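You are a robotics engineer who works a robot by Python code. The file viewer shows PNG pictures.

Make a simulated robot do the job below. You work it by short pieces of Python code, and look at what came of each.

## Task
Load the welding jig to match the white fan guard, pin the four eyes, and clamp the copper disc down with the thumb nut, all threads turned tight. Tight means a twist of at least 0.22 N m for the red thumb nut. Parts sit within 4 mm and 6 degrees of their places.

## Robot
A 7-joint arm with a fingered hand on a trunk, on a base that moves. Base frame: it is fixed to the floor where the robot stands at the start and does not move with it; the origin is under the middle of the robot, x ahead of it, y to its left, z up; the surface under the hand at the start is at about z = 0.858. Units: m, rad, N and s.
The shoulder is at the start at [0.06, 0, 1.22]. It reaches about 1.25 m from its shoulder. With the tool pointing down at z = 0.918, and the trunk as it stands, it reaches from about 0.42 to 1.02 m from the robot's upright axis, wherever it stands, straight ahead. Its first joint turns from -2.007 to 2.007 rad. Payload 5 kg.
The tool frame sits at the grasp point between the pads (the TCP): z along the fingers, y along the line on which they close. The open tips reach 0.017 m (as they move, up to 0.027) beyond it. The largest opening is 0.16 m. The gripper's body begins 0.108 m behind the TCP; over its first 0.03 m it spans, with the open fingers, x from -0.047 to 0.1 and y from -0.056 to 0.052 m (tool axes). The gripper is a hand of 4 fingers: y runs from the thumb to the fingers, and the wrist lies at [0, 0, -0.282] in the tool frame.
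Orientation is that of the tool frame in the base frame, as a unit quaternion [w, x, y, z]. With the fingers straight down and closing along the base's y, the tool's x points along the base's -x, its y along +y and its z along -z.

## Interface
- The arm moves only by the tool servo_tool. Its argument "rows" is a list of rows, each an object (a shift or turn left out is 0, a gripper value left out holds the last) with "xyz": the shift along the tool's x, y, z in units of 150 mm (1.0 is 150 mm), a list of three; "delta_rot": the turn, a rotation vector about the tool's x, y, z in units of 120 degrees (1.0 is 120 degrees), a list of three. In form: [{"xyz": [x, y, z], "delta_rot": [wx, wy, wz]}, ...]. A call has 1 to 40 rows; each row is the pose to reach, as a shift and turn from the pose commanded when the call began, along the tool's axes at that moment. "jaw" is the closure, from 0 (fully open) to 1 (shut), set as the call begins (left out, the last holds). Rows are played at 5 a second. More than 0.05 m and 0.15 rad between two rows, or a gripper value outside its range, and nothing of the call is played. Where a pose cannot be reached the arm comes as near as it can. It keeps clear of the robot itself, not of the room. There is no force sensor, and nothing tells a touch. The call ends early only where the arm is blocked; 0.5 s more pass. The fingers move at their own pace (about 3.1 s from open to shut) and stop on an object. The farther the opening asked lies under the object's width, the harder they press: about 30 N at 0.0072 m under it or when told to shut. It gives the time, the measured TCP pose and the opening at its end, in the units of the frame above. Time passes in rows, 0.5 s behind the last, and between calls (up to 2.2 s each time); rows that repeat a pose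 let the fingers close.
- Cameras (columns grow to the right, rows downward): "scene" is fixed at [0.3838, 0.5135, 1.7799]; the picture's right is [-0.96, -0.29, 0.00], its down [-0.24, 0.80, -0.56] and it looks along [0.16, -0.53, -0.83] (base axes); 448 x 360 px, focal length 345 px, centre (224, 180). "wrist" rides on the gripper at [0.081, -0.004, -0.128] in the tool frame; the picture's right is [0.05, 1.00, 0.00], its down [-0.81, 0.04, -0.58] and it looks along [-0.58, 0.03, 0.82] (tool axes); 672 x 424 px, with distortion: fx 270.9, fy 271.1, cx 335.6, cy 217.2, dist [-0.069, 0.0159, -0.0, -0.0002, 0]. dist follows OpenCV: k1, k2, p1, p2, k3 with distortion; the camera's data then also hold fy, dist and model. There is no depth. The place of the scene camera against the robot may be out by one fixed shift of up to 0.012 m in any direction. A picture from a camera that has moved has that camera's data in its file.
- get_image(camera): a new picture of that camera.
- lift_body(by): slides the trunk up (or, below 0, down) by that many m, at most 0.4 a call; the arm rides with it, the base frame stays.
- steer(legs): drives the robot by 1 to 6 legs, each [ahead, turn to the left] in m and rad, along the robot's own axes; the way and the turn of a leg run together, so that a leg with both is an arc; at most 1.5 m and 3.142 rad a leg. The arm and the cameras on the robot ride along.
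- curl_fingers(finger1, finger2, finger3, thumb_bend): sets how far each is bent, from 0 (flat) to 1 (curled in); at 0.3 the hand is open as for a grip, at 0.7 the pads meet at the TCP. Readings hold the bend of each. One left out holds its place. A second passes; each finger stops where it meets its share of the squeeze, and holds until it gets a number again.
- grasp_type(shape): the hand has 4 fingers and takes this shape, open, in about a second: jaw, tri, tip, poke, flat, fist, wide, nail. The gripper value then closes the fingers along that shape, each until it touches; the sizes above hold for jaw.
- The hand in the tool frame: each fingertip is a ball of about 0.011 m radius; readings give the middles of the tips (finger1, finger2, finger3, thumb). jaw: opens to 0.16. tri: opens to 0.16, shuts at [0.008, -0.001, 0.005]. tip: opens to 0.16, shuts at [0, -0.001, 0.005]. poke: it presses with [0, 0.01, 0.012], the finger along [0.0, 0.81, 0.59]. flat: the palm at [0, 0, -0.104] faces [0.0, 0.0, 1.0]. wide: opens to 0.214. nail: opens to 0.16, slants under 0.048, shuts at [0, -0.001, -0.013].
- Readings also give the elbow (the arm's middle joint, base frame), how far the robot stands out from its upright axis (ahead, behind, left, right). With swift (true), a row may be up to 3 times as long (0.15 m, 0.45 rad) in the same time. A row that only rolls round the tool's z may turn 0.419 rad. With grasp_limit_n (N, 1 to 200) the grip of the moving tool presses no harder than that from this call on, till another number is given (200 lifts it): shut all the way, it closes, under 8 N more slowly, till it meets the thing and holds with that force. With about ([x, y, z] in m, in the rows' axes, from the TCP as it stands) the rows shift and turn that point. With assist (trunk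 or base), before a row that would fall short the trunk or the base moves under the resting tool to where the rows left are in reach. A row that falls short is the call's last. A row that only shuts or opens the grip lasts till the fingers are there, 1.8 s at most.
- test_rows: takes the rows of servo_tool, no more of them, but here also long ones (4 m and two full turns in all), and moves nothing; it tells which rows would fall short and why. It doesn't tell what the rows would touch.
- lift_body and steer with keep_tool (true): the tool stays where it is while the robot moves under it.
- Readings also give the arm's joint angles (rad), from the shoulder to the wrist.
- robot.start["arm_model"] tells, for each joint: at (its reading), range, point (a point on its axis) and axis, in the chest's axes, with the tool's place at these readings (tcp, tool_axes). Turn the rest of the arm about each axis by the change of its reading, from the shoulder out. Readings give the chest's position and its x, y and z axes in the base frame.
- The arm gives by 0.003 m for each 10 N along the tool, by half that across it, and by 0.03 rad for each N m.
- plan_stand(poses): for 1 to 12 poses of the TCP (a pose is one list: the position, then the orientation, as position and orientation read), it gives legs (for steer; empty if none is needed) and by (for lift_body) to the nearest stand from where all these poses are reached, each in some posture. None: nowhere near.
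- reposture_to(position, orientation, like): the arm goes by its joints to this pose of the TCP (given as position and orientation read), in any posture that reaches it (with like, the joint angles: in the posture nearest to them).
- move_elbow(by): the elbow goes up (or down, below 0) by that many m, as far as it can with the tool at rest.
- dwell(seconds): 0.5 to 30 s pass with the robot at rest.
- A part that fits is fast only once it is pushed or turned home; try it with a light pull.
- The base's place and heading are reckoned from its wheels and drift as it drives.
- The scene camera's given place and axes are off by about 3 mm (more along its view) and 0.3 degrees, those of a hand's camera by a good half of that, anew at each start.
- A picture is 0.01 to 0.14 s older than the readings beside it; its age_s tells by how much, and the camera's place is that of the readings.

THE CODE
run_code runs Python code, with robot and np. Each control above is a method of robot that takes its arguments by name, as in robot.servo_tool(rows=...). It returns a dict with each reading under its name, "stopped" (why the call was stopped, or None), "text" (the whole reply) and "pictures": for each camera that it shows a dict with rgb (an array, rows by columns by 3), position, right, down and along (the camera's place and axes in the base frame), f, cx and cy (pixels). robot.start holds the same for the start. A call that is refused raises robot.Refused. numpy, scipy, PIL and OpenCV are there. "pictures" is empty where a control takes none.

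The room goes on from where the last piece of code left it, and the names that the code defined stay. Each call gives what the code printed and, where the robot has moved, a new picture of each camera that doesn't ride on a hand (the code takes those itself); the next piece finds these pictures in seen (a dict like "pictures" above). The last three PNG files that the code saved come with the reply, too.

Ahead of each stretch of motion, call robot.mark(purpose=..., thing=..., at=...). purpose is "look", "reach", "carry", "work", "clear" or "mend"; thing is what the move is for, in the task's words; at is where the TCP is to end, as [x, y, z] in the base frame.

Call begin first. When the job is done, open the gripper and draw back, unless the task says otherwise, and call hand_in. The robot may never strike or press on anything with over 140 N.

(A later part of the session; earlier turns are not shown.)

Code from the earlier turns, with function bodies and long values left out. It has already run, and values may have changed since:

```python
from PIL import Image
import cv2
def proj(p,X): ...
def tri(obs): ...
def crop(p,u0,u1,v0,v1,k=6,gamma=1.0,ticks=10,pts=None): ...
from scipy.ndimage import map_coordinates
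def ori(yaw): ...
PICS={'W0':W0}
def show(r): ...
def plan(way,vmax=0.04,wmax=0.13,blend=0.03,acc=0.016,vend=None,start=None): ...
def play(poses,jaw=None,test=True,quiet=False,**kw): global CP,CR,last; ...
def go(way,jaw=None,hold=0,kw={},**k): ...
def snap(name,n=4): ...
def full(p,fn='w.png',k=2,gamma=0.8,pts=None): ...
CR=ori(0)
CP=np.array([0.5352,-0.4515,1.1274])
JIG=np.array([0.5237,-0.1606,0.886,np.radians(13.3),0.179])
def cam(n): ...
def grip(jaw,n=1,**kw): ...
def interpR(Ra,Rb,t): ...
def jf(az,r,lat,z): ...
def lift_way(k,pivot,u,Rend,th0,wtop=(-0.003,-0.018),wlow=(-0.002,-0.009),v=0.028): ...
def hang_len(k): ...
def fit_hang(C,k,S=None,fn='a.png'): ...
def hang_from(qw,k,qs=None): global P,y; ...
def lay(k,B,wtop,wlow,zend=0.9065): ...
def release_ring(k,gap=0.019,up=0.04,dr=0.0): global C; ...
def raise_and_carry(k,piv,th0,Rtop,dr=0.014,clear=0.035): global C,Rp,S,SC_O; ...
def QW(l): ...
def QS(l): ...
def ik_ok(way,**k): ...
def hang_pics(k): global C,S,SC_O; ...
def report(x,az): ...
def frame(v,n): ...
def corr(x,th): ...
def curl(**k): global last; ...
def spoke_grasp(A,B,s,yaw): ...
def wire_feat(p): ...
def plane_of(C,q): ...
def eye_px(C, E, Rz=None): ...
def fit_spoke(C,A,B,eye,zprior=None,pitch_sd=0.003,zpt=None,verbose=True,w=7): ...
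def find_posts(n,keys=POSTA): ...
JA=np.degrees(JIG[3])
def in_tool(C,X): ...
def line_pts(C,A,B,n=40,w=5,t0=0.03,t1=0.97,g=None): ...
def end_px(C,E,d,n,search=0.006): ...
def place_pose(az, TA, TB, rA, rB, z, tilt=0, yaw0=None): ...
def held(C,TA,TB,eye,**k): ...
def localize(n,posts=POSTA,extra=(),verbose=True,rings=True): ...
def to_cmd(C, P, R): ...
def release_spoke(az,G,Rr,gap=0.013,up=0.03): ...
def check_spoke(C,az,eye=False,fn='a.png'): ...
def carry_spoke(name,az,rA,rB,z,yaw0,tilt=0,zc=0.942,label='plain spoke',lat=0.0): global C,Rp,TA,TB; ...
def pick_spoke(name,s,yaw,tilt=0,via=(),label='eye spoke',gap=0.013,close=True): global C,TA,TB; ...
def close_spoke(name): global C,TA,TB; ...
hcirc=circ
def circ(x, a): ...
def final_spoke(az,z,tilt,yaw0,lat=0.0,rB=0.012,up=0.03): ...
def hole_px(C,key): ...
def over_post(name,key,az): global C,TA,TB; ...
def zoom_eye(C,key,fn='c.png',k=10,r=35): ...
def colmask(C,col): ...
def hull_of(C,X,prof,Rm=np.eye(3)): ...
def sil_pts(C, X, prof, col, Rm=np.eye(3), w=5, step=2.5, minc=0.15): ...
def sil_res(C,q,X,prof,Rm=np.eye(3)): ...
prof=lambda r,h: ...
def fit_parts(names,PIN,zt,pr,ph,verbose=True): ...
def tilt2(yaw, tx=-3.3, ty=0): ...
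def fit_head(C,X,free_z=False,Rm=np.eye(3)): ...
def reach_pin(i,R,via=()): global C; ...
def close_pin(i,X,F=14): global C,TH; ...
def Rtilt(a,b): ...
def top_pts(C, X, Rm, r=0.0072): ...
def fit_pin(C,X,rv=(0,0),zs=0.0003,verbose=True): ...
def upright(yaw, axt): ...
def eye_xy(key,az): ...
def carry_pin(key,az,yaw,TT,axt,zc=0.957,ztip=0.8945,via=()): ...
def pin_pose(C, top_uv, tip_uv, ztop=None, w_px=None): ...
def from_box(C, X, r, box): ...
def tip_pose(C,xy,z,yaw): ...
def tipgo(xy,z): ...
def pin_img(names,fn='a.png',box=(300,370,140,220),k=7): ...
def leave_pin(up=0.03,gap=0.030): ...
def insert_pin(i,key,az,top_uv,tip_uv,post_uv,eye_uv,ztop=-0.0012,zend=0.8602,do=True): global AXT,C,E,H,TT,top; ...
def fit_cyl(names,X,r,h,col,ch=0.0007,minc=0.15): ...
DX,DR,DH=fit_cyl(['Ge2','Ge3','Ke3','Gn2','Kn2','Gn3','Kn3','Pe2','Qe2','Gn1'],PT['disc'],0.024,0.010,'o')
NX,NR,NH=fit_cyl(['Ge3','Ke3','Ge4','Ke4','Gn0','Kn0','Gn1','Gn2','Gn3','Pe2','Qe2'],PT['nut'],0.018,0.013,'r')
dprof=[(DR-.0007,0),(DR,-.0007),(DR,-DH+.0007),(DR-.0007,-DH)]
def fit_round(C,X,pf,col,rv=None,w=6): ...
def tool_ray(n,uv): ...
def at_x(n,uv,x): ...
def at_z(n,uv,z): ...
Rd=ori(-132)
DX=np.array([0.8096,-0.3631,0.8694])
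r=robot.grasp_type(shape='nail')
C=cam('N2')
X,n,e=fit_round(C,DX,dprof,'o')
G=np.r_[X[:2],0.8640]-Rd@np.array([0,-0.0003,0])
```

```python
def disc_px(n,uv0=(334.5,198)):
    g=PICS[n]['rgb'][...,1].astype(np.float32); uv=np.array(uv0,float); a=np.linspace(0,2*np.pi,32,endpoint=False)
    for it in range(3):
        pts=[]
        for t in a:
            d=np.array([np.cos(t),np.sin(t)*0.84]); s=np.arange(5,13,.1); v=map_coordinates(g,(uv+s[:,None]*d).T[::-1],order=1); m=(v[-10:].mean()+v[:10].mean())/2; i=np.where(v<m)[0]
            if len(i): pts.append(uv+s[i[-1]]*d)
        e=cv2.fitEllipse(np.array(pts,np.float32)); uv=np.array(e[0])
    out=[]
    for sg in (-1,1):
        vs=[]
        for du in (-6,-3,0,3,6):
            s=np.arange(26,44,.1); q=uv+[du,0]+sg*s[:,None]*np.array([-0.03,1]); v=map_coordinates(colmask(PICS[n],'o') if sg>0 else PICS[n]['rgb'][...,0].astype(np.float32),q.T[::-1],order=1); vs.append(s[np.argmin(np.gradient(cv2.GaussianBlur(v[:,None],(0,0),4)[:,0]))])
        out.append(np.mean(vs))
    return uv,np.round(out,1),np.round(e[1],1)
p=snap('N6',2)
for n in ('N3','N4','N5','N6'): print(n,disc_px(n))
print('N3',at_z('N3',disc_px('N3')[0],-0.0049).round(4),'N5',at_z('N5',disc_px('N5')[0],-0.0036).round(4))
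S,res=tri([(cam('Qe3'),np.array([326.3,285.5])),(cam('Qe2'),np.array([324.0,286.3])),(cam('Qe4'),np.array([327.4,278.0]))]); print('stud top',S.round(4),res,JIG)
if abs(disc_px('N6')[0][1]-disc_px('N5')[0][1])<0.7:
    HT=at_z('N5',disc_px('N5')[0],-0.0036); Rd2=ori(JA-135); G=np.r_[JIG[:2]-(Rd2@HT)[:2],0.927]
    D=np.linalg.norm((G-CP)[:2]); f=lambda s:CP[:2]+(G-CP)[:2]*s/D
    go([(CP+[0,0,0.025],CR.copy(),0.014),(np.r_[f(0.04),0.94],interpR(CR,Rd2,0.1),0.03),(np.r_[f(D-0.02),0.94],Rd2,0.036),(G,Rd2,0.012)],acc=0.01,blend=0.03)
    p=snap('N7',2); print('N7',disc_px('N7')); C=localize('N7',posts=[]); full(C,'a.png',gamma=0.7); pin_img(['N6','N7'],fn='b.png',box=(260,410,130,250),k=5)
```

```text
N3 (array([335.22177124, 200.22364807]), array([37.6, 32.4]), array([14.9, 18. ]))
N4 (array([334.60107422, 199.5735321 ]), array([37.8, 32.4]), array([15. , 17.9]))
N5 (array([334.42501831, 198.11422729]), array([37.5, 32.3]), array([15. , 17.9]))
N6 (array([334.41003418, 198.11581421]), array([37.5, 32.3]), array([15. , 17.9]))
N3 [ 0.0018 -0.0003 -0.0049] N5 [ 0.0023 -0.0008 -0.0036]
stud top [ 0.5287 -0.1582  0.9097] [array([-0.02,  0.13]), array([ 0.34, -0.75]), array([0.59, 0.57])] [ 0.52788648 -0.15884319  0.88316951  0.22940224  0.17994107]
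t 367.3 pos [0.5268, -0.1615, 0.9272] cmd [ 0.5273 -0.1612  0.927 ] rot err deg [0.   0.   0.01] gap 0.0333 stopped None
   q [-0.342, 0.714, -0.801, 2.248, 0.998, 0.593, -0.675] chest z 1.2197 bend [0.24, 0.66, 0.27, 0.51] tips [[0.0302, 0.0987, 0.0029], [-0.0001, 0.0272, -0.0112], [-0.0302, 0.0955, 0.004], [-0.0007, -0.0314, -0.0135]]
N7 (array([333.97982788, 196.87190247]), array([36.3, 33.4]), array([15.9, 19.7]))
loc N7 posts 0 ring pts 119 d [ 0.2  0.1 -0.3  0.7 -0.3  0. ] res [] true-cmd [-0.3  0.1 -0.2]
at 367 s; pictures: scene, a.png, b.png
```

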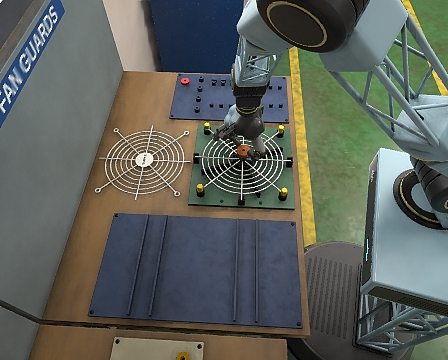

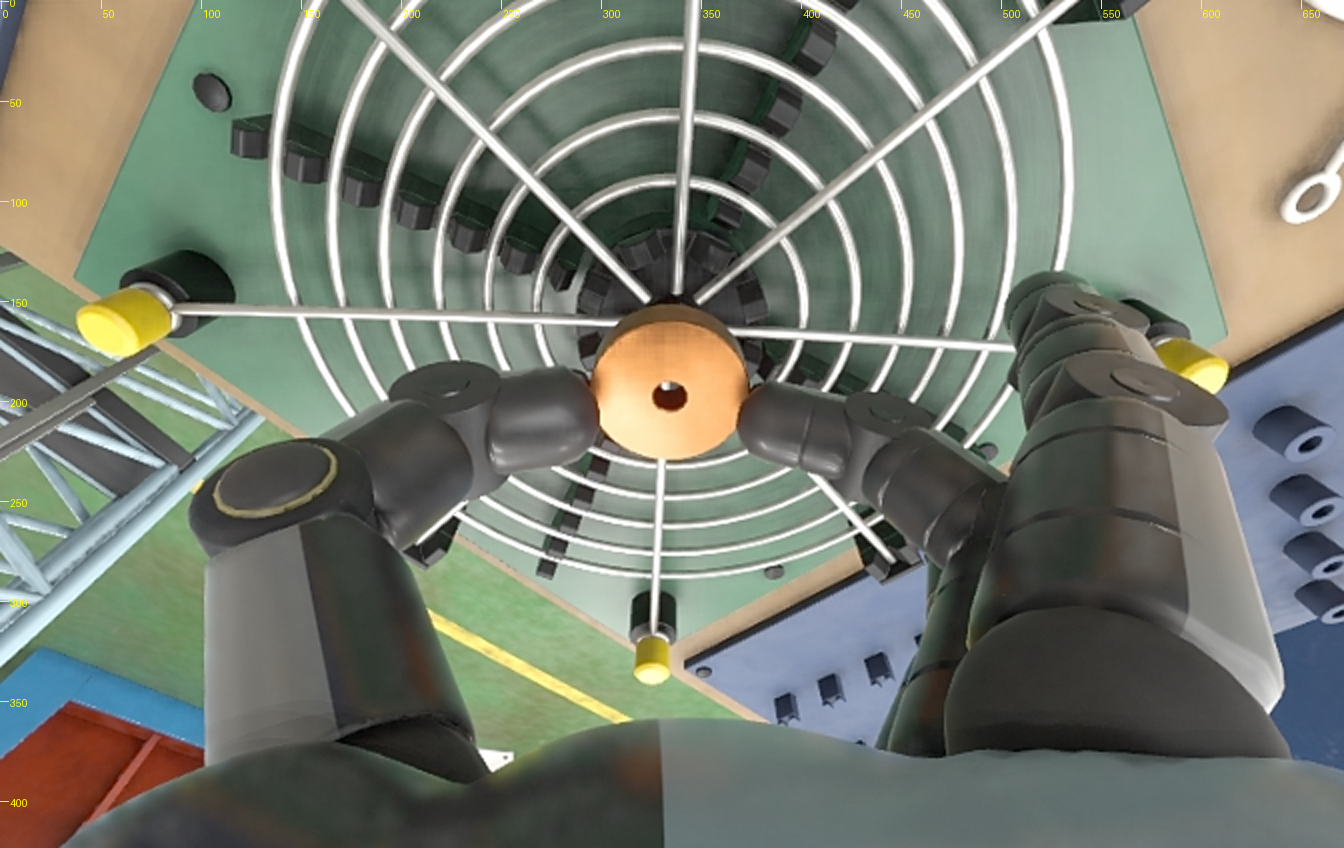

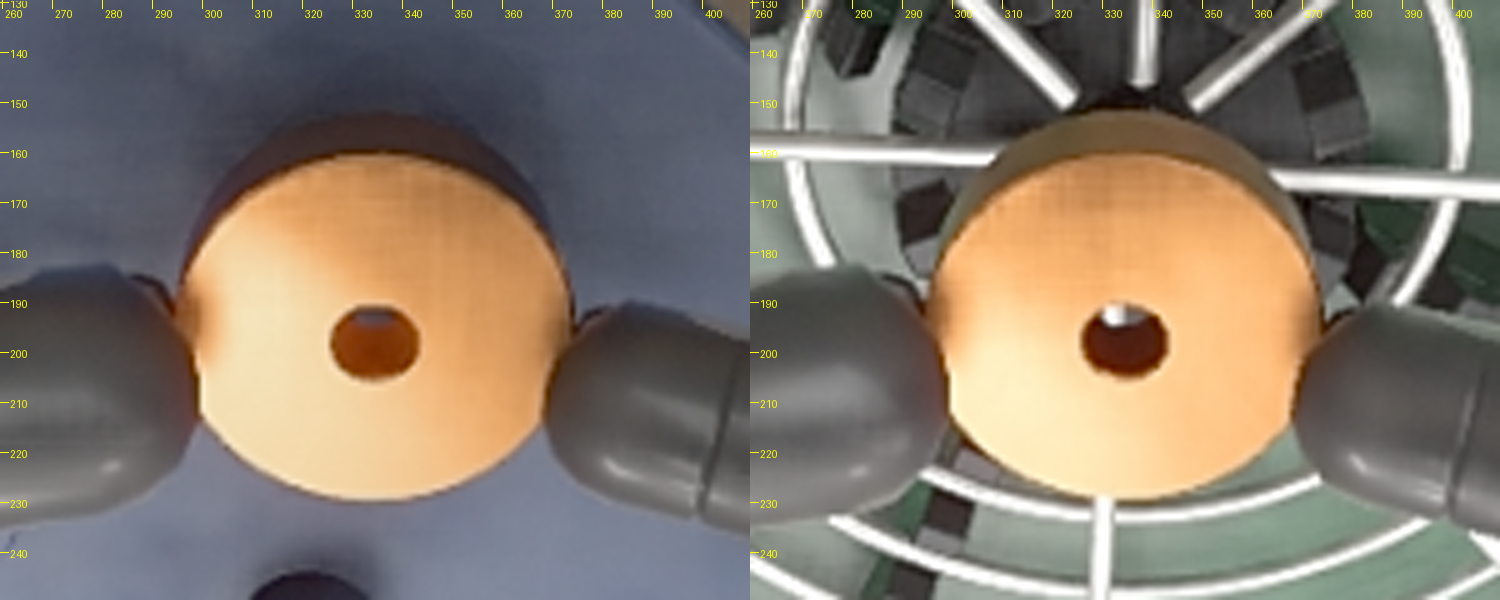

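```python
Cn=localize('now1',posts=['post_nl']); crop(Cn,315,380,0,50,k=14,gamma=0.6,pts=np.vstack([proj(Cn,hcirc(np.r_[JIG[:2],0.911],0.004,12)),proj(Cn,hcirc(np.r_[JIG[:2],0.886],0.0105,24))])).save('a.png')
ims=[]
for n in ('Qe2','Qe3','Qe4'):
    c=cam(n); u,v=proj(c,np.r_[JIG[:2],0.90]).astype(int); ims.append(crop(c,u-20,u+20,v-28,v+22,k=13,gamma=0.6,pts=np.vstack([proj(c,hcirc(np.r_[JIG[:2],0.911],0.004,12)),proj(c,hcirc(np.r_[JIG[:2],0.886],0.0105,24))])))
K=Image.new('RGB',(520*3,650)); [K.paste(im,(520*i,0)) for i,im in enumerate(ims)]; K.save('b.png')
C=cam('N7'); HT=at_z('N7',(334.4,197.9),-0.0035); print(HT,'hole in world',(C['P']+C['R']@HT).round(4),'jig',JIG[:2].round(4))
crop(C,280,390,105,210,k=9,gamma=0.45,pts=np.vstack([proj(C,hcirc(np.r_[JIG[:2],0.886],0.0105,24)),proj(C,hcirc(np.r_[JIG[:2],0.883],0.033,48))])).save('c.png')
```

```text
loc now1 posts 1 ring pts 92 d [ 0.8  0.4 -0.2  0.8  0.5  0.4] res [[-0.1, 0.3]] true-cmd [-81.1 -17.    8.6]
[ 0.00237355 -0.00077793 -0.0035    ] hole in world [ 0.5276 -0.1587  0.9303] jig [ 0.5279 -0.1588]
at 367 s; pictures: a.png, b.png, c.png
```

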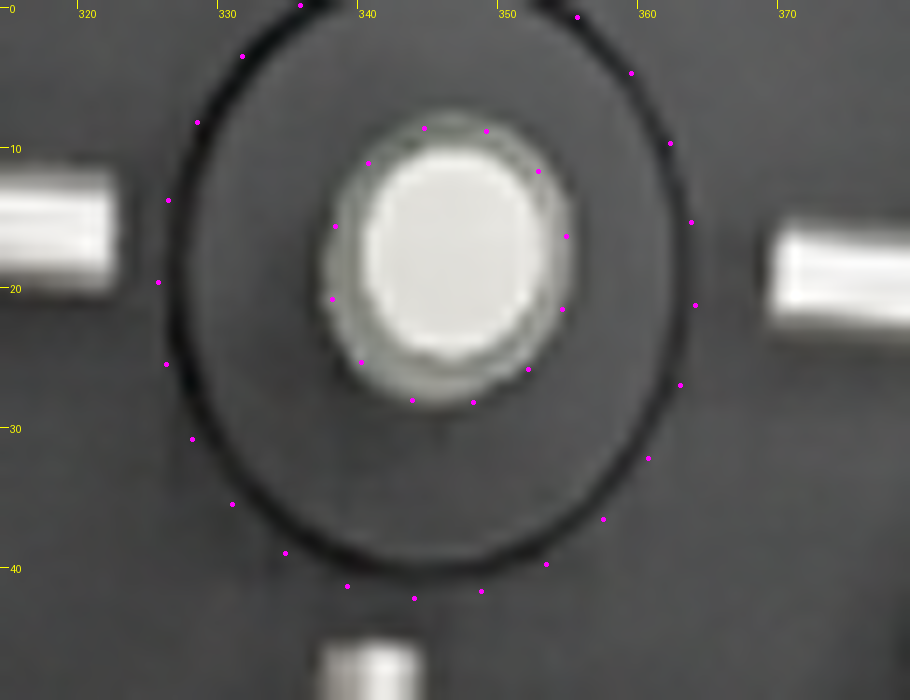

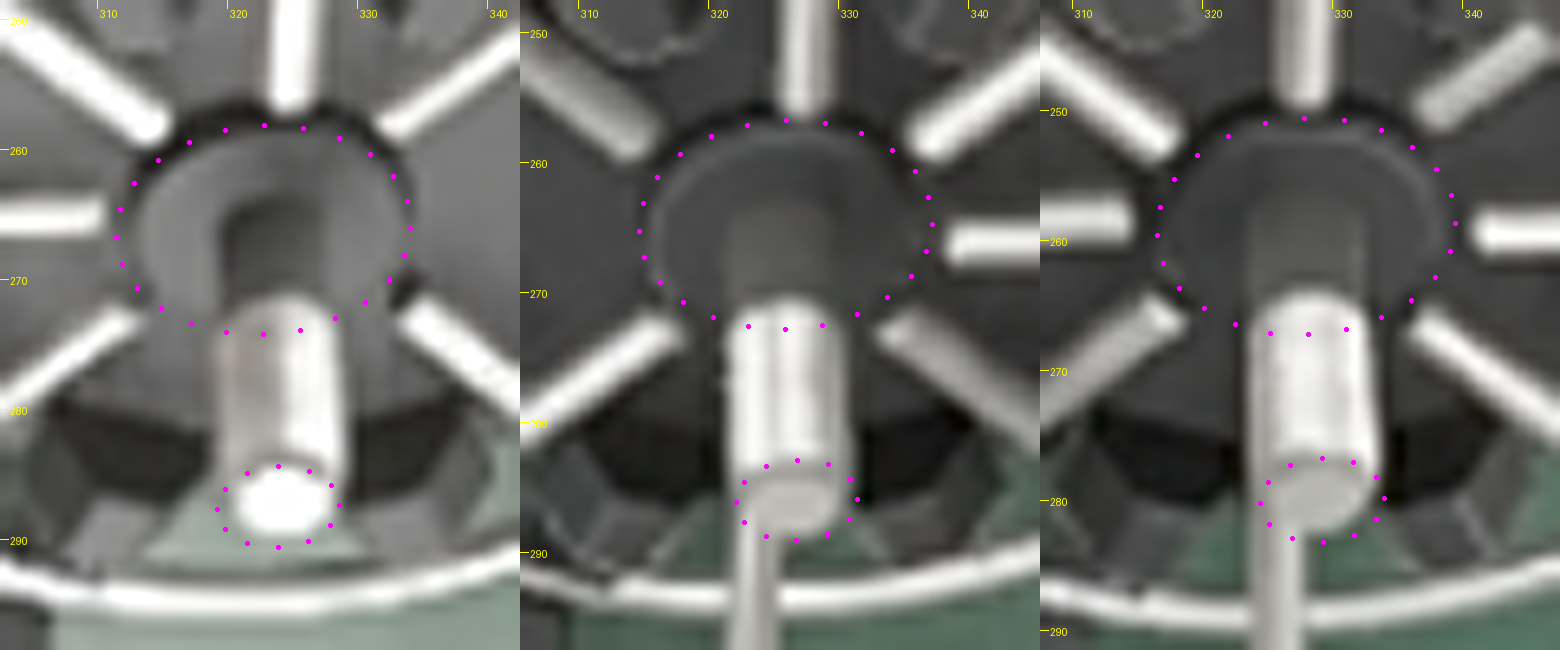

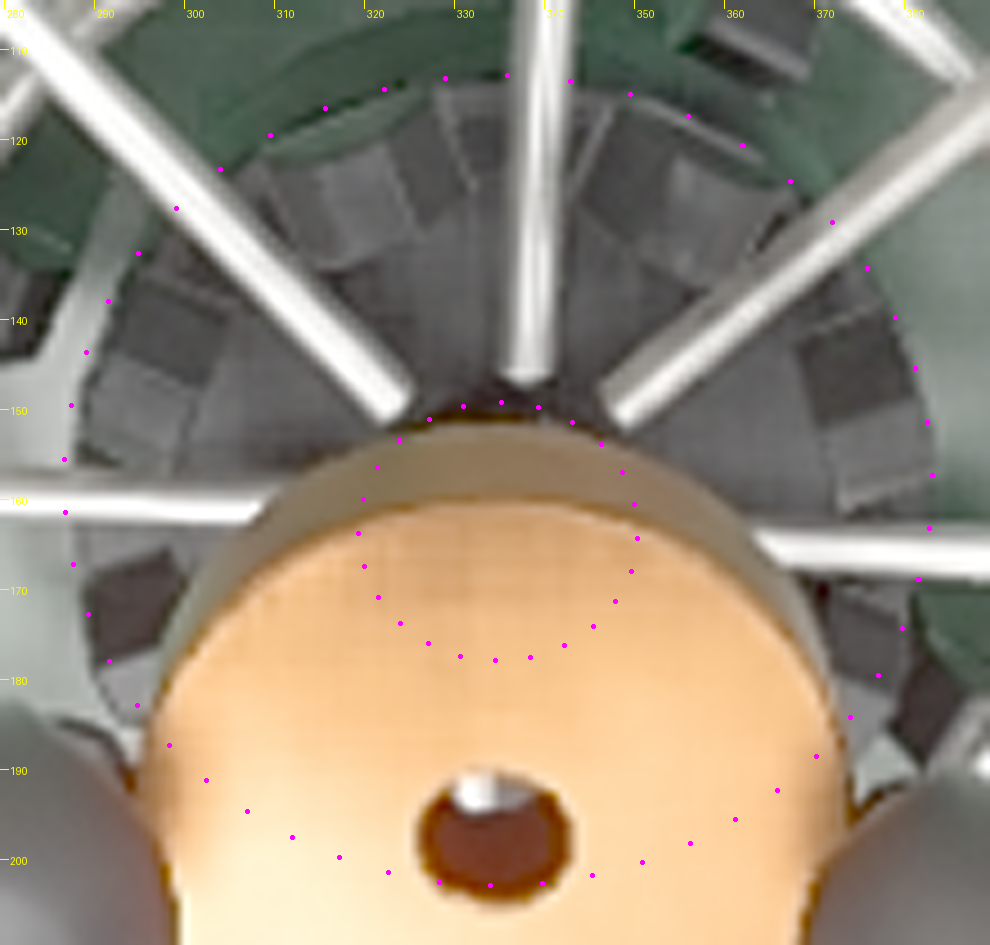

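```python
STUD=np.array([0.5285,-0.1587,0.9105])
Hw=C['P']+C['R']@HT; dxy=np.r_[STUD[:2]-Hw[:2],0]; P0=CP+dxy
robot.mark(purpose='work',thing='copper disc',at=[P0[0],P0[1],0.897])
go([(P0-[0,0,0.005],CR.copy(),0.005),(P0-[0,0,0.0115],CR.copy(),0.003)],acc=0.004,blend=0.002)
p=snap('N8',2)
def shift_px(n1,n2,box):
    u0,u1,v0,v1=box; a=PICS[n1]['rgb'][v0:v1,u0:u1,0].astype(np.float32); b=PICS[n2]['rgb'][v0:v1,u0:u1,0].astype(np.float32)
    W=np.eye(2,3,dtype=np.float32); cc,W=cv2.findTransformECC(a,b,W,cv2.MOTION_TRANSLATION,(3,60,1e-4),None,3); return W[:,2].round(2),round(cc,3)
s,cc=shift_px('N7','N8',(318,352,154,168)); print(s,cc)
if abs(s[1])<0.9:
    go([(np.r_[P0[:2],0.908],CR.copy(),0.005)],acc=0.005); p=snap('N9',2); pin_img(['N7','N8','N9'],box=(280,390,130,250),k=5)
else: pin_img(['N7','N8'],box=(280,390,130,250),k=5)
```

```text
t 368.3 pos [0.5279, -0.1628, 0.9154] cmd [ 0.5282 -0.1612  0.9155] rot err deg [0.   0.   0.01] gap 0.0333 stopped None
   q [-0.319, 0.73, -0.775, 2.244, 1.023, 0.579, -0.696] chest z 1.2197 bend [0.24, 0.66, 0.27, 0.51] tips [[0.0302, 0.0987, 0.0029], [-0.0001, 0.0272, -0.0112], [-0.0302, 0.0955, 0.004], [-0.0007, -0.0314, -0.0135]]
[1.9  0.12] 0.976
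t 369.2 pos [0.5272, -0.1614, 0.9075] cmd [ 0.5282 -0.1612  0.908 ] rot err deg [0.   0.   0.01] gap 0.0333 stopped None
   q [-0.305, 0.74, -0.756, 2.244, 1.04, 0.565, -0.71] chest z 1.2197 bend [0.24, 0.66, 0.27, 0.51] tips [[0.0302, 0.0987, 0.0029], [-0.0001, 0.0272, -0.0112], [-0.0302, 0.0955, 0.004], [-0.0007, -0.0314, -0.0135]]
at 369 s; pictures: scene, a.png
```

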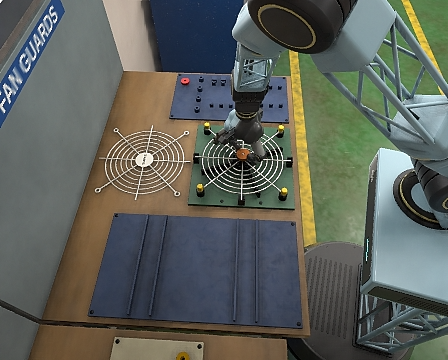

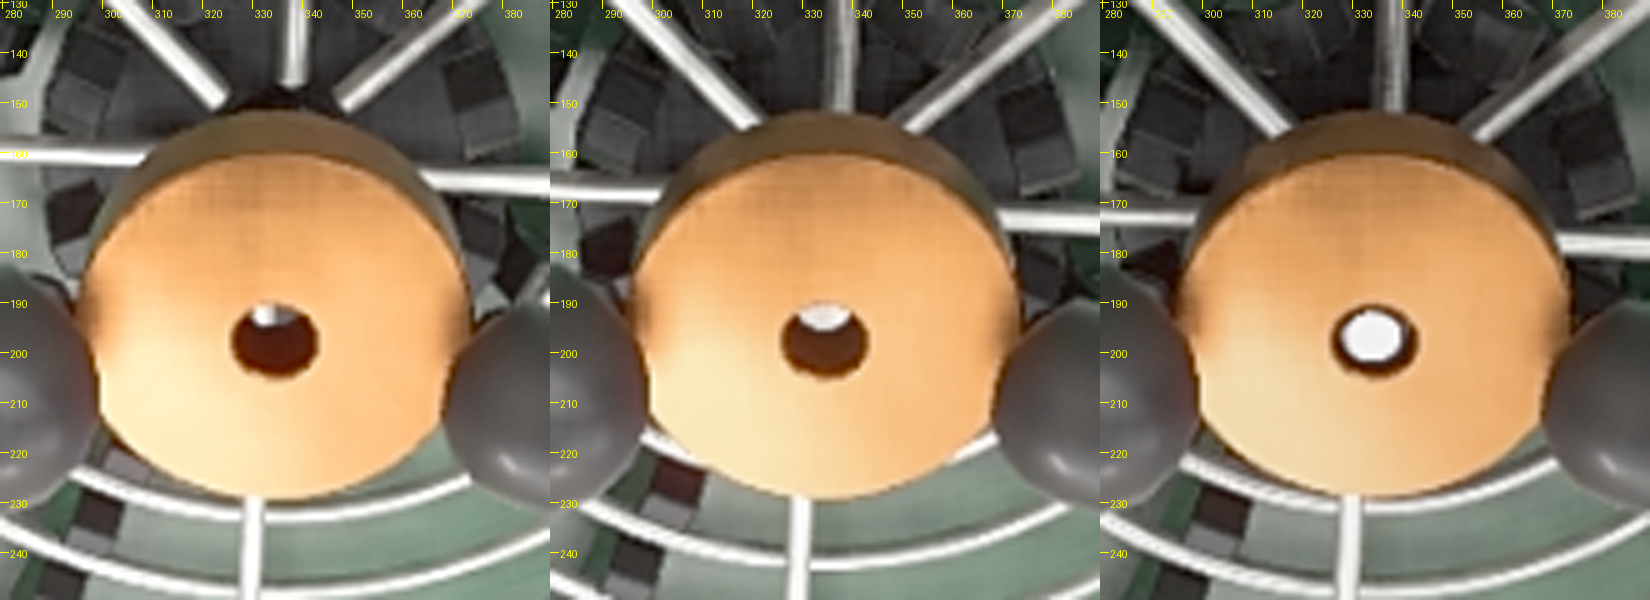

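```python
r=robot.curl_fingers(finger1=0.0,finger3=0.0); last=r; show(r)
p=snap('N10',2)
ft=np.array(last['fingertips'])
if max(ft[0,2],ft[2,2])<-0.008:
    go([(np.r_[P0[:2],0.8962],CR.copy(),0.005)],acc=0.004); p=snap('N11',2); pin_img(['N9','N10','N11'],box=(280,390,130,250),k=5); full(cam('N11'),'b.png',gamma=0.7)
else: pin_img(['N9','N10'],box=(280,390,130,250),k=5)
```

```text
t 370.1 pos [0.5272, -0.1614, 0.9075] cmd [ 0.5282 -0.1612  0.908 ] rot err deg [0.   0.   0.01] gap 0.1326 stopped None
   q [-0.305, 0.74, -0.756, 2.244, 1.04, 0.565, -0.71] chest z 1.2197 bend [0.12, 0.66, 0.15, 0.51] tips [[0.0297, 0.1131, -0.0053], [-0.0001, 0.0272, -0.0112], [-0.0305, 0.1106, -0.0036], [-0.0007, -0.0314, -0.0135]]
at 370 s; pictures: scene, a.png
```

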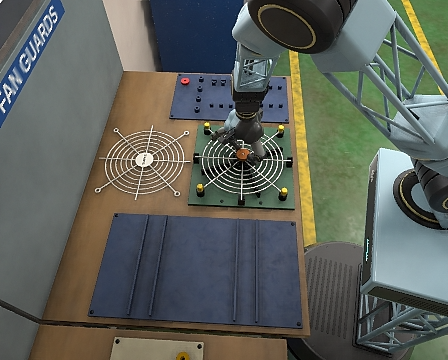

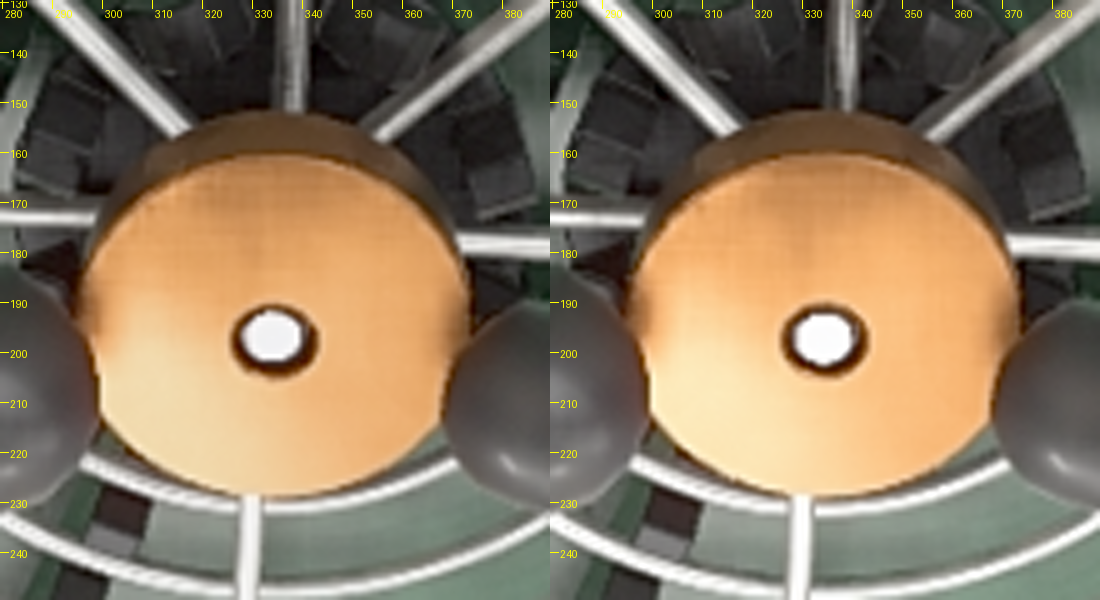

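```python
go([(np.r_[P0[:2],0.8963],CR.copy(),0.004)],acc=0.004); p=snap('N11',2)
robot.mark(purpose='clear',thing='copper disc',at=[P0[0],P0[1],0.94])
play([(CP.copy(),CR.copy())]*2+plan([(CP+[0,0,0.044],CR.copy(),0.016)],acc=0.008,vend=0.008),jaw=1-0.044/0.16)
p=snap('N12',3); pin_img(['N10','N11','N12'],box=(280,390,115,245),k=5); C=localize('N12',posts=[]); full(C,'b.png',gamma=0.7,pts=hull_of(C,np.r_[STUD[:2],0.8996],dprof)[0][::2])
```

```text
t 371.2 pos [0.5277, -0.1605, 0.8959] cmd [ 0.5282 -0.1612  0.8963] rot err deg [0.   0.   0.01] gap 0.1347 stopped None
   q [-0.284, 0.754, -0.728, 2.243, 1.066, 0.548, -0.733] chest z 1.2197 bend [0.1, 0.66, 0.13, 0.51] tips [[0.0298, 0.1149, -0.0065], [-0.0001, 0.0272, -0.0112], [-0.0303, 0.1122, -0.0044], [-0.0007, -0.0314, -0.0135]]
t 373.9 pos [0.528, -0.1618, 0.9414] cmd [ 0.5282 -0.1612  0.9403] rot err deg [ 0.16 -0.04  0.01] gap 0.0431 stopped None
   q [-0.363, 0.695, -0.831, 2.248, 0.965, 0.613, -0.649] chest z 1.22 bend [0.03, 0.63, 0.01, 0.47] tips [[0.0297, 0.1217, -0.0121], [-0.0005, 0.0337, -0.0115], [-0.0303, 0.1253, -0.0155], [0.0001, -0.035, -0.0141]]
loc N12 posts 0 ring pts 145 d [-0.8  0.2 -0.5  0.7  0.2  0. ] res [] true-cmd [-1.2 -0.1 -0.3]
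at 374 s; pictures: scene, a.png, b.png
```

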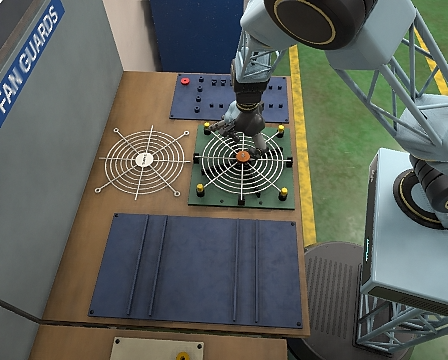

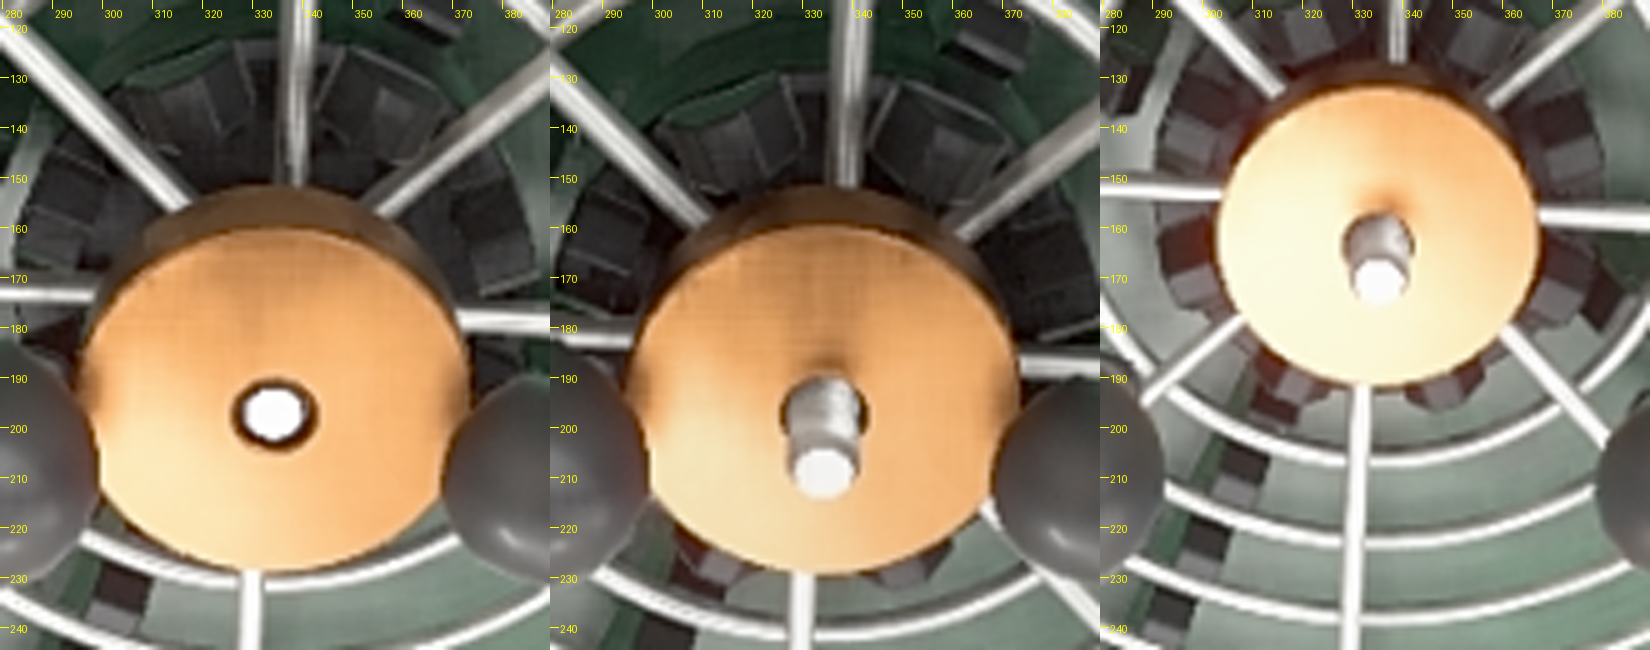

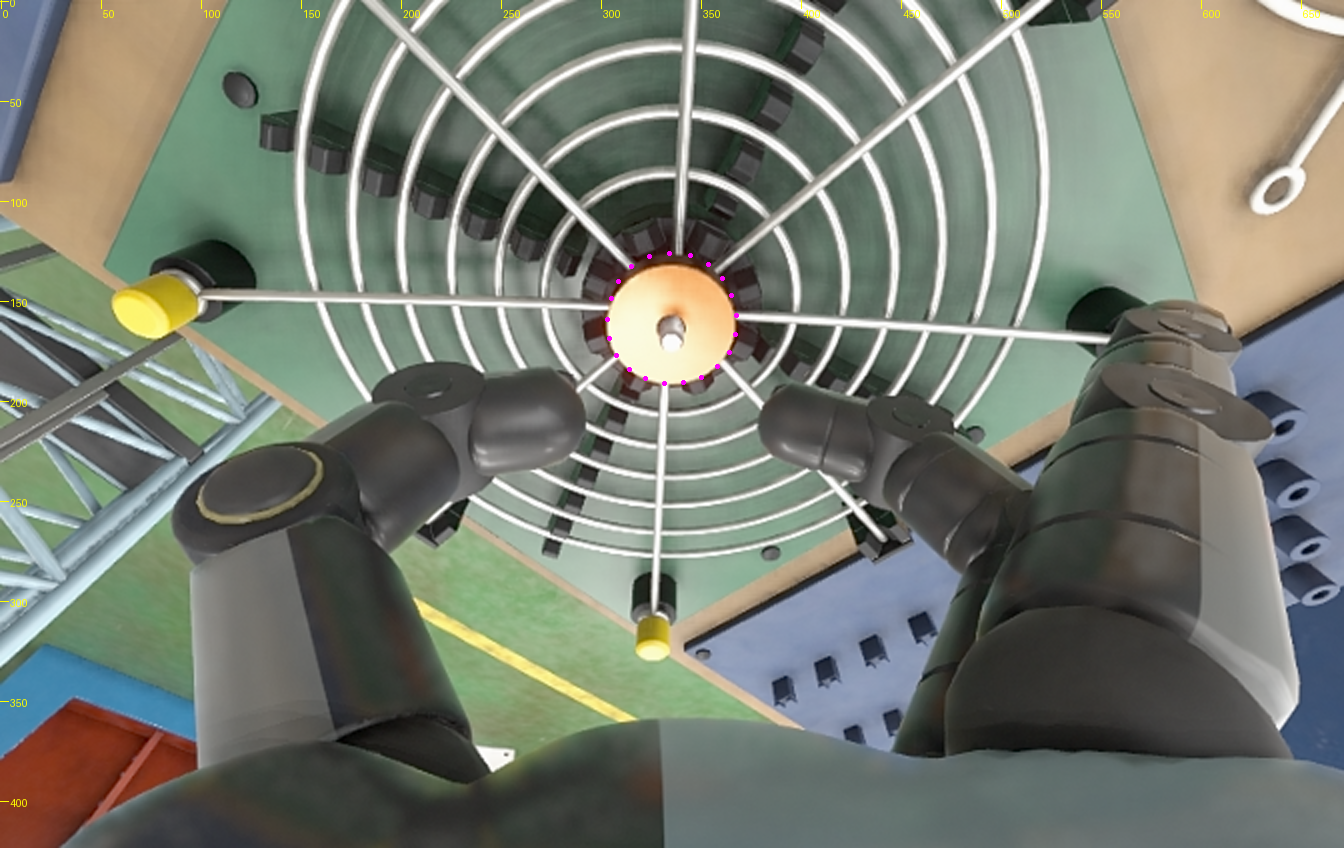

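```python
nprof=[(NR-.0007,0),(NR,-.0007),(NR,-NH+.0007),(NR-.0007,-NH)]
Rn=ori(-85); G=np.r_[NX[:2],0.8675]-Rn@np.array([0,-0.0003,0])
robot.mark(purpose='reach',thing='red thumb nut',at=G.tolist())
h=np.r_[(CP-G)[:2],0]; h/=np.linalg.norm(h); D=np.linalg.norm((CP-G)[:2])
go([(np.r_[(G+0.22*h)[:2],0.936],interpR(CR,Rn,0.55)),(G+0.015*h+[0,0,0.045],Rn),(G+[0,0,0.02],Rn,0.02),(G,Rn,0.009)],blend=0.03,jaw=1-0.036/0.16,wmax=0.14)
p=snap('U1',3); C=cam('U1'); X,n,e=fit_round(C,NX,nprof,'r'); print(X.round(4),n,e,'in tool',in_tool(C,X),'true-cmd',((C['P']-CP)*1e3).round(1))
crop(C,250,420,130,260,k=7,gamma=0.6,pts=hull_of(C,X,nprof)[0][::2]).save('a.png')
K=Image.new('RGB',(1300,600)); K.paste(crop(cam('Pe2'),615,672,295,350,k=11,gamma=0.6),(0,0)); K.paste(crop(cam('Ge3'),0,100,30,125,k=6,gamma=0.6),(650,0)); K.save('b.png')
```

```text
t 377.6 pos [0.8463, -0.4781, 0.8681] cmd [ 0.8461 -0.4778  0.8675] rot err deg [-0.01  0.16  0.11] gap 0.035 stopped None
   q [0.321, 1.356, -0.672, 0.764, 0.716, 1.187, -0.894] chest z 1.2186 bend [0.01, 0.66, 0.01, 0.5] tips [[0.0297, 0.1253, -0.0154], [-0.0001, 0.028, -0.0123], [-0.0303, 0.1253, -0.0155], [0.0005, -0.0311, -0.0137]]
[ 0.8462 -0.4785  0.8728] 98 0.15 in tool [-0.0001  0.     -0.0049] true-cmd [ 0.1 -0.6  0.4]
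at 378 s; pictures: scene, a.png, b.png
```

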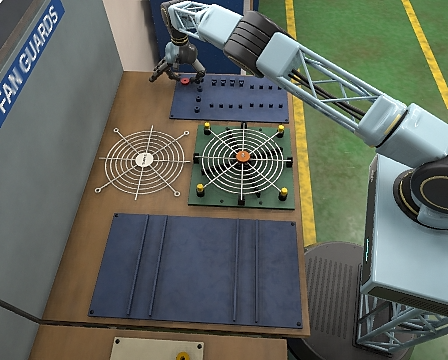

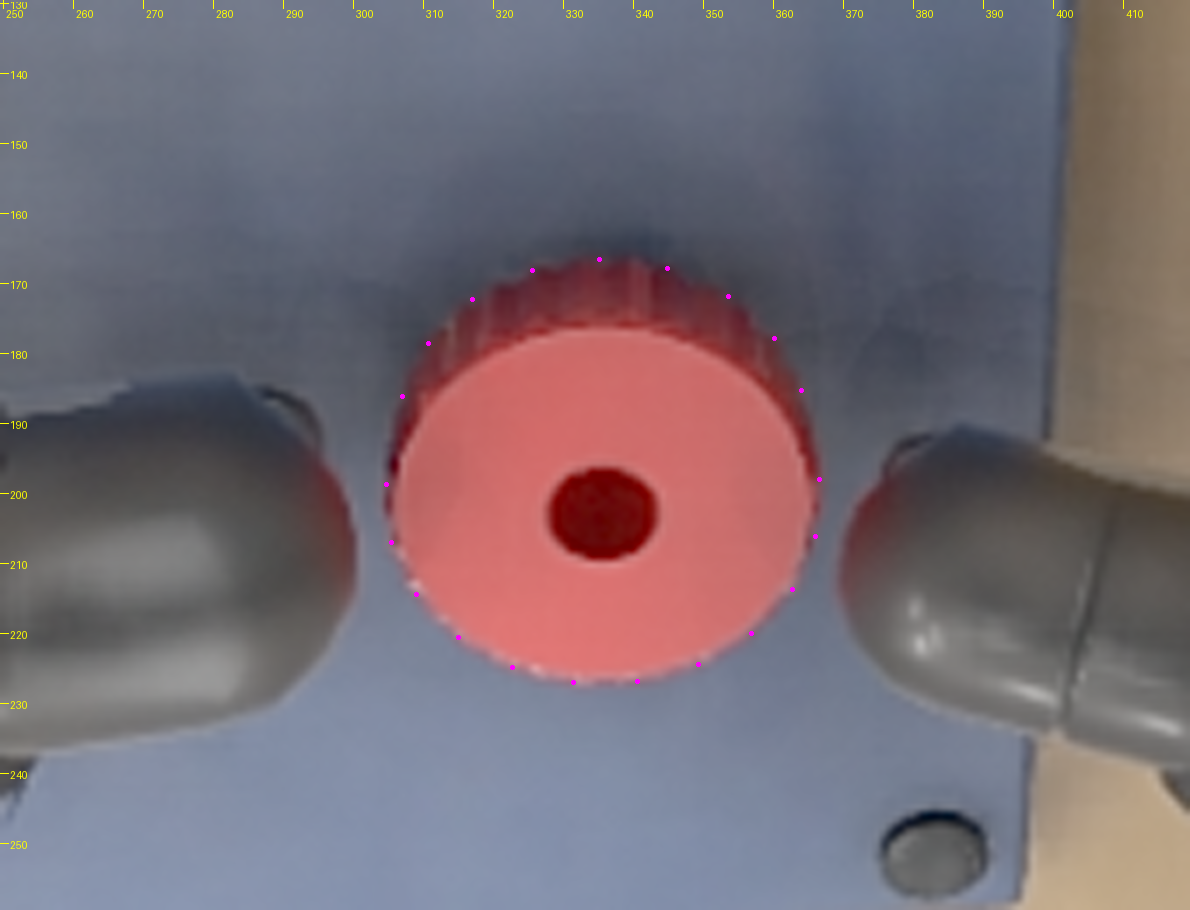

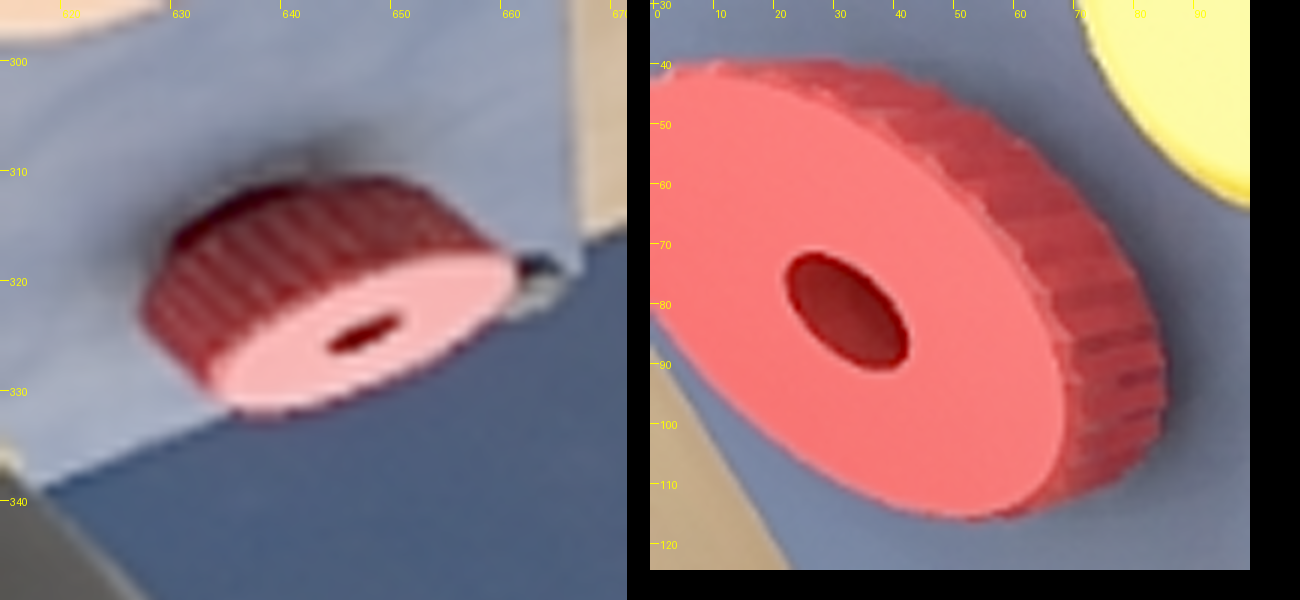

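```python
grip(1-0.014/0.16,n=2,grasp_limit_n=9)
p=snap('U2',2)
robot.mark(purpose='carry',thing='red thumb nut',at=[STUD[0],STUD[1],0.921])
go([(CP+[0,0,0.014],CR.copy(),0.008)],acc=0.007,vend=0.004)
p=snap('U3',3); pin_img(['U1','U2','U3'],box=(280,390,145,250),k=5)
```

```text
t 379.0 pos [0.846, -0.4778, 0.8688] cmd [ 0.8461 -0.4778  0.8675] rot err deg [-0.08  0.08  0.11] gap 0.0263 stopped None
   q [0.319, 1.354, -0.672, 0.766, 0.716, 1.185, -0.894] chest z 1.2186 bend [0.11, 0.69, 0.13, 0.54] tips [[0.0298, 0.113, -0.0063], [0.0003, 0.0234, -0.0127], [-0.0305, 0.1116, -0.0045], [-0.0001, -0.0257, -0.0136]]
t 380.1 pos [0.8456, -0.4798, 0.8815] cmd [ 0.8461 -0.4778  0.8815] rot err deg [-0.01  0.16  0.11] gap 0.0238 stopped None
   q [0.319, 1.339, -0.672, 0.771, 0.709, 1.197, -0.894] chest z 1.2186 bend [0.23, 0.69, 0.22, 0.54] tips [[0.0305, 0.0994, 0.0019], [0.0, 0.0236, -0.0108], [-0.0295, 0.0996, 0.001], [0.0, -0.0248, -0.0147]]
at 380 s; pictures: scene, a.png
```

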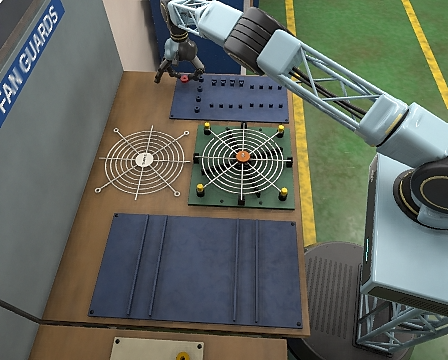

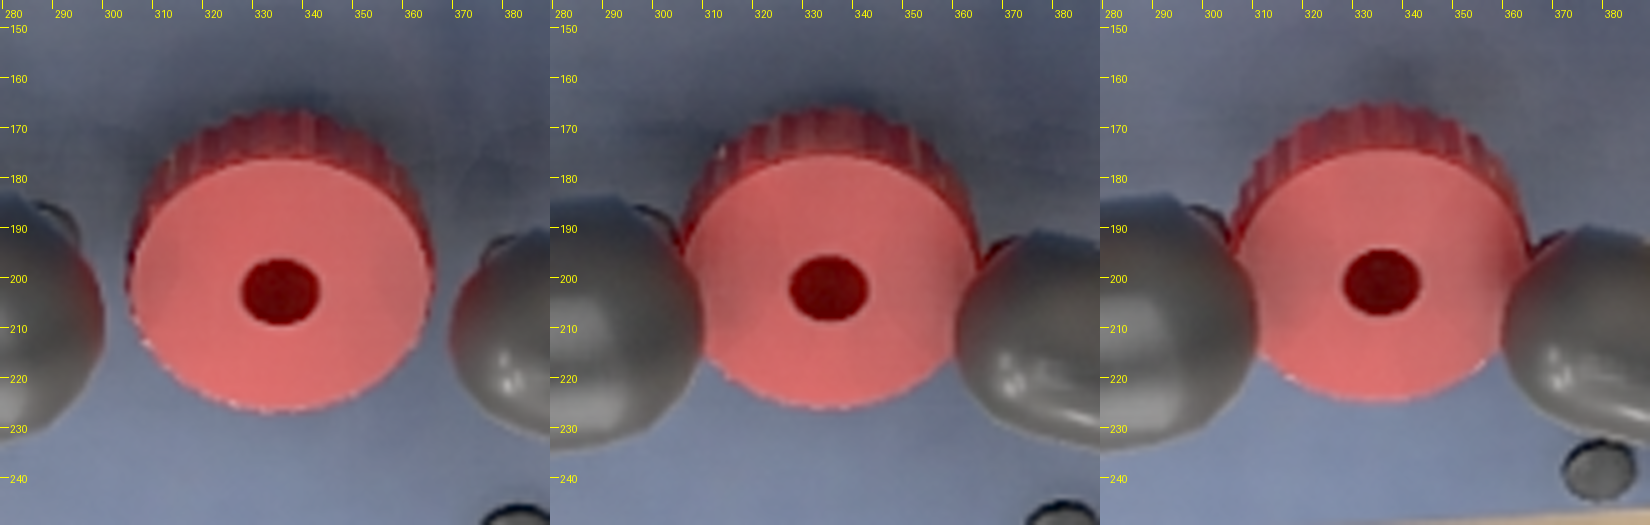

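```python
def nut_px(n,uv0=(335.6,201)):
    g=PICS[n]['rgb'][...,1].astype(np.float32); uv=np.array(uv0,float); a=np.linspace(0,2*np.pi,32,endpoint=False)
    for it in range(3):
        pts=[]
        for t in a:
            d=np.array([np.cos(t),np.sin(t)*0.84]); s=np.arange(5,11.5,.1); v=map_coordinates(g,(uv+s[:,None]*d).T[::-1],order=1); m=(v[-8:].mean()+v.min())/2; i=np.where(v<m)[0]
            if len(i): pts.append(uv+s[i[-1]]*d)
        e=cv2.fitEllipse(np.array(pts,np.float32)); uv=np.array(e[0])
    return uv
for n in ('U1','U2','U3'): print(nut_px(n))
NT=at_z('U3',nut_px('U3'),-0.0031); print(NT)
R1=ori(-15); G=np.r_[STUD[:2]-(R1@NT)[:2],0.928]
D=np.linalg.norm((G-CP)[:2]); f=lambda s:CP[:2]+(G-CP)[:2]*s/D
way=[(CP+[0,0,0.025],CR.copy(),0.014),(np.r_[f(0.05),0.945],interpR(CR,R1,0.08),0.03),(np.r_[f(D-0.02),0.945],R1,0.038),(G,R1,0.012)]
go(way,acc=0.01,blend=0.03)
print([l for l in last['text'].split('\n') if 'allow' in l])
p=snap('U4',3); print(nut_px('U4')); C=localize('U4',posts=[]); full(C,'a.png',gamma=0.7)
crop(C,280,390,115,240,k=8,gamma=0.6,pts=np.vstack([proj(C,hcirc(np.r_[STUD[:2],0.8996],DR,36)),proj(C,hcirc(STUD,0.004,12))])).save('b.png')
NT=at_z('U4',nut_px('U4'),-0.0031); print('nut top',(C['P']+C['R']@NT).round(4),STUD)
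```

```text
[335.59197998 202.92530823]
[335.28622437 202.25102234]
[335.87573242 201.08297729]
[ 0.00014022  0.00014786 -0.0031    ]
t 384.3 pos [0.5281, -0.1593, 0.9289] cmd [ 0.5286 -0.1589  0.928 ] rot err deg [0.14 0.21 0.05] gap 0.0238 stopped None
   q [-0.016, 0.576, -0.4, 2.244, 0.55, 0.419, -2.145] chest z 1.219 bend [0.27, 0.69, 0.26, 0.54] tips [[0.0294, 0.0946, 0.0037], [0.0, 0.0236, -0.0108], [-0.0305, 0.0964, 0.0045], [0.0, -0.0248, -0.0147]]
["joints allow a turn about the tool's z of: [5.76, -2.443]"]
[336.22921753 201.14134216]
loc U4 posts 0 ring pts 131 d [-0.5 -0.4 -0.1  0.2  0.2  0. ] res [] true-cmd [-0.8 -0.6 -0.3]
nut top [ 0.5278 -0.1591  0.9308] [ 0.5285 -0.1587  0.9105]
at 384 s; pictures: scene, a.png, b.png
```

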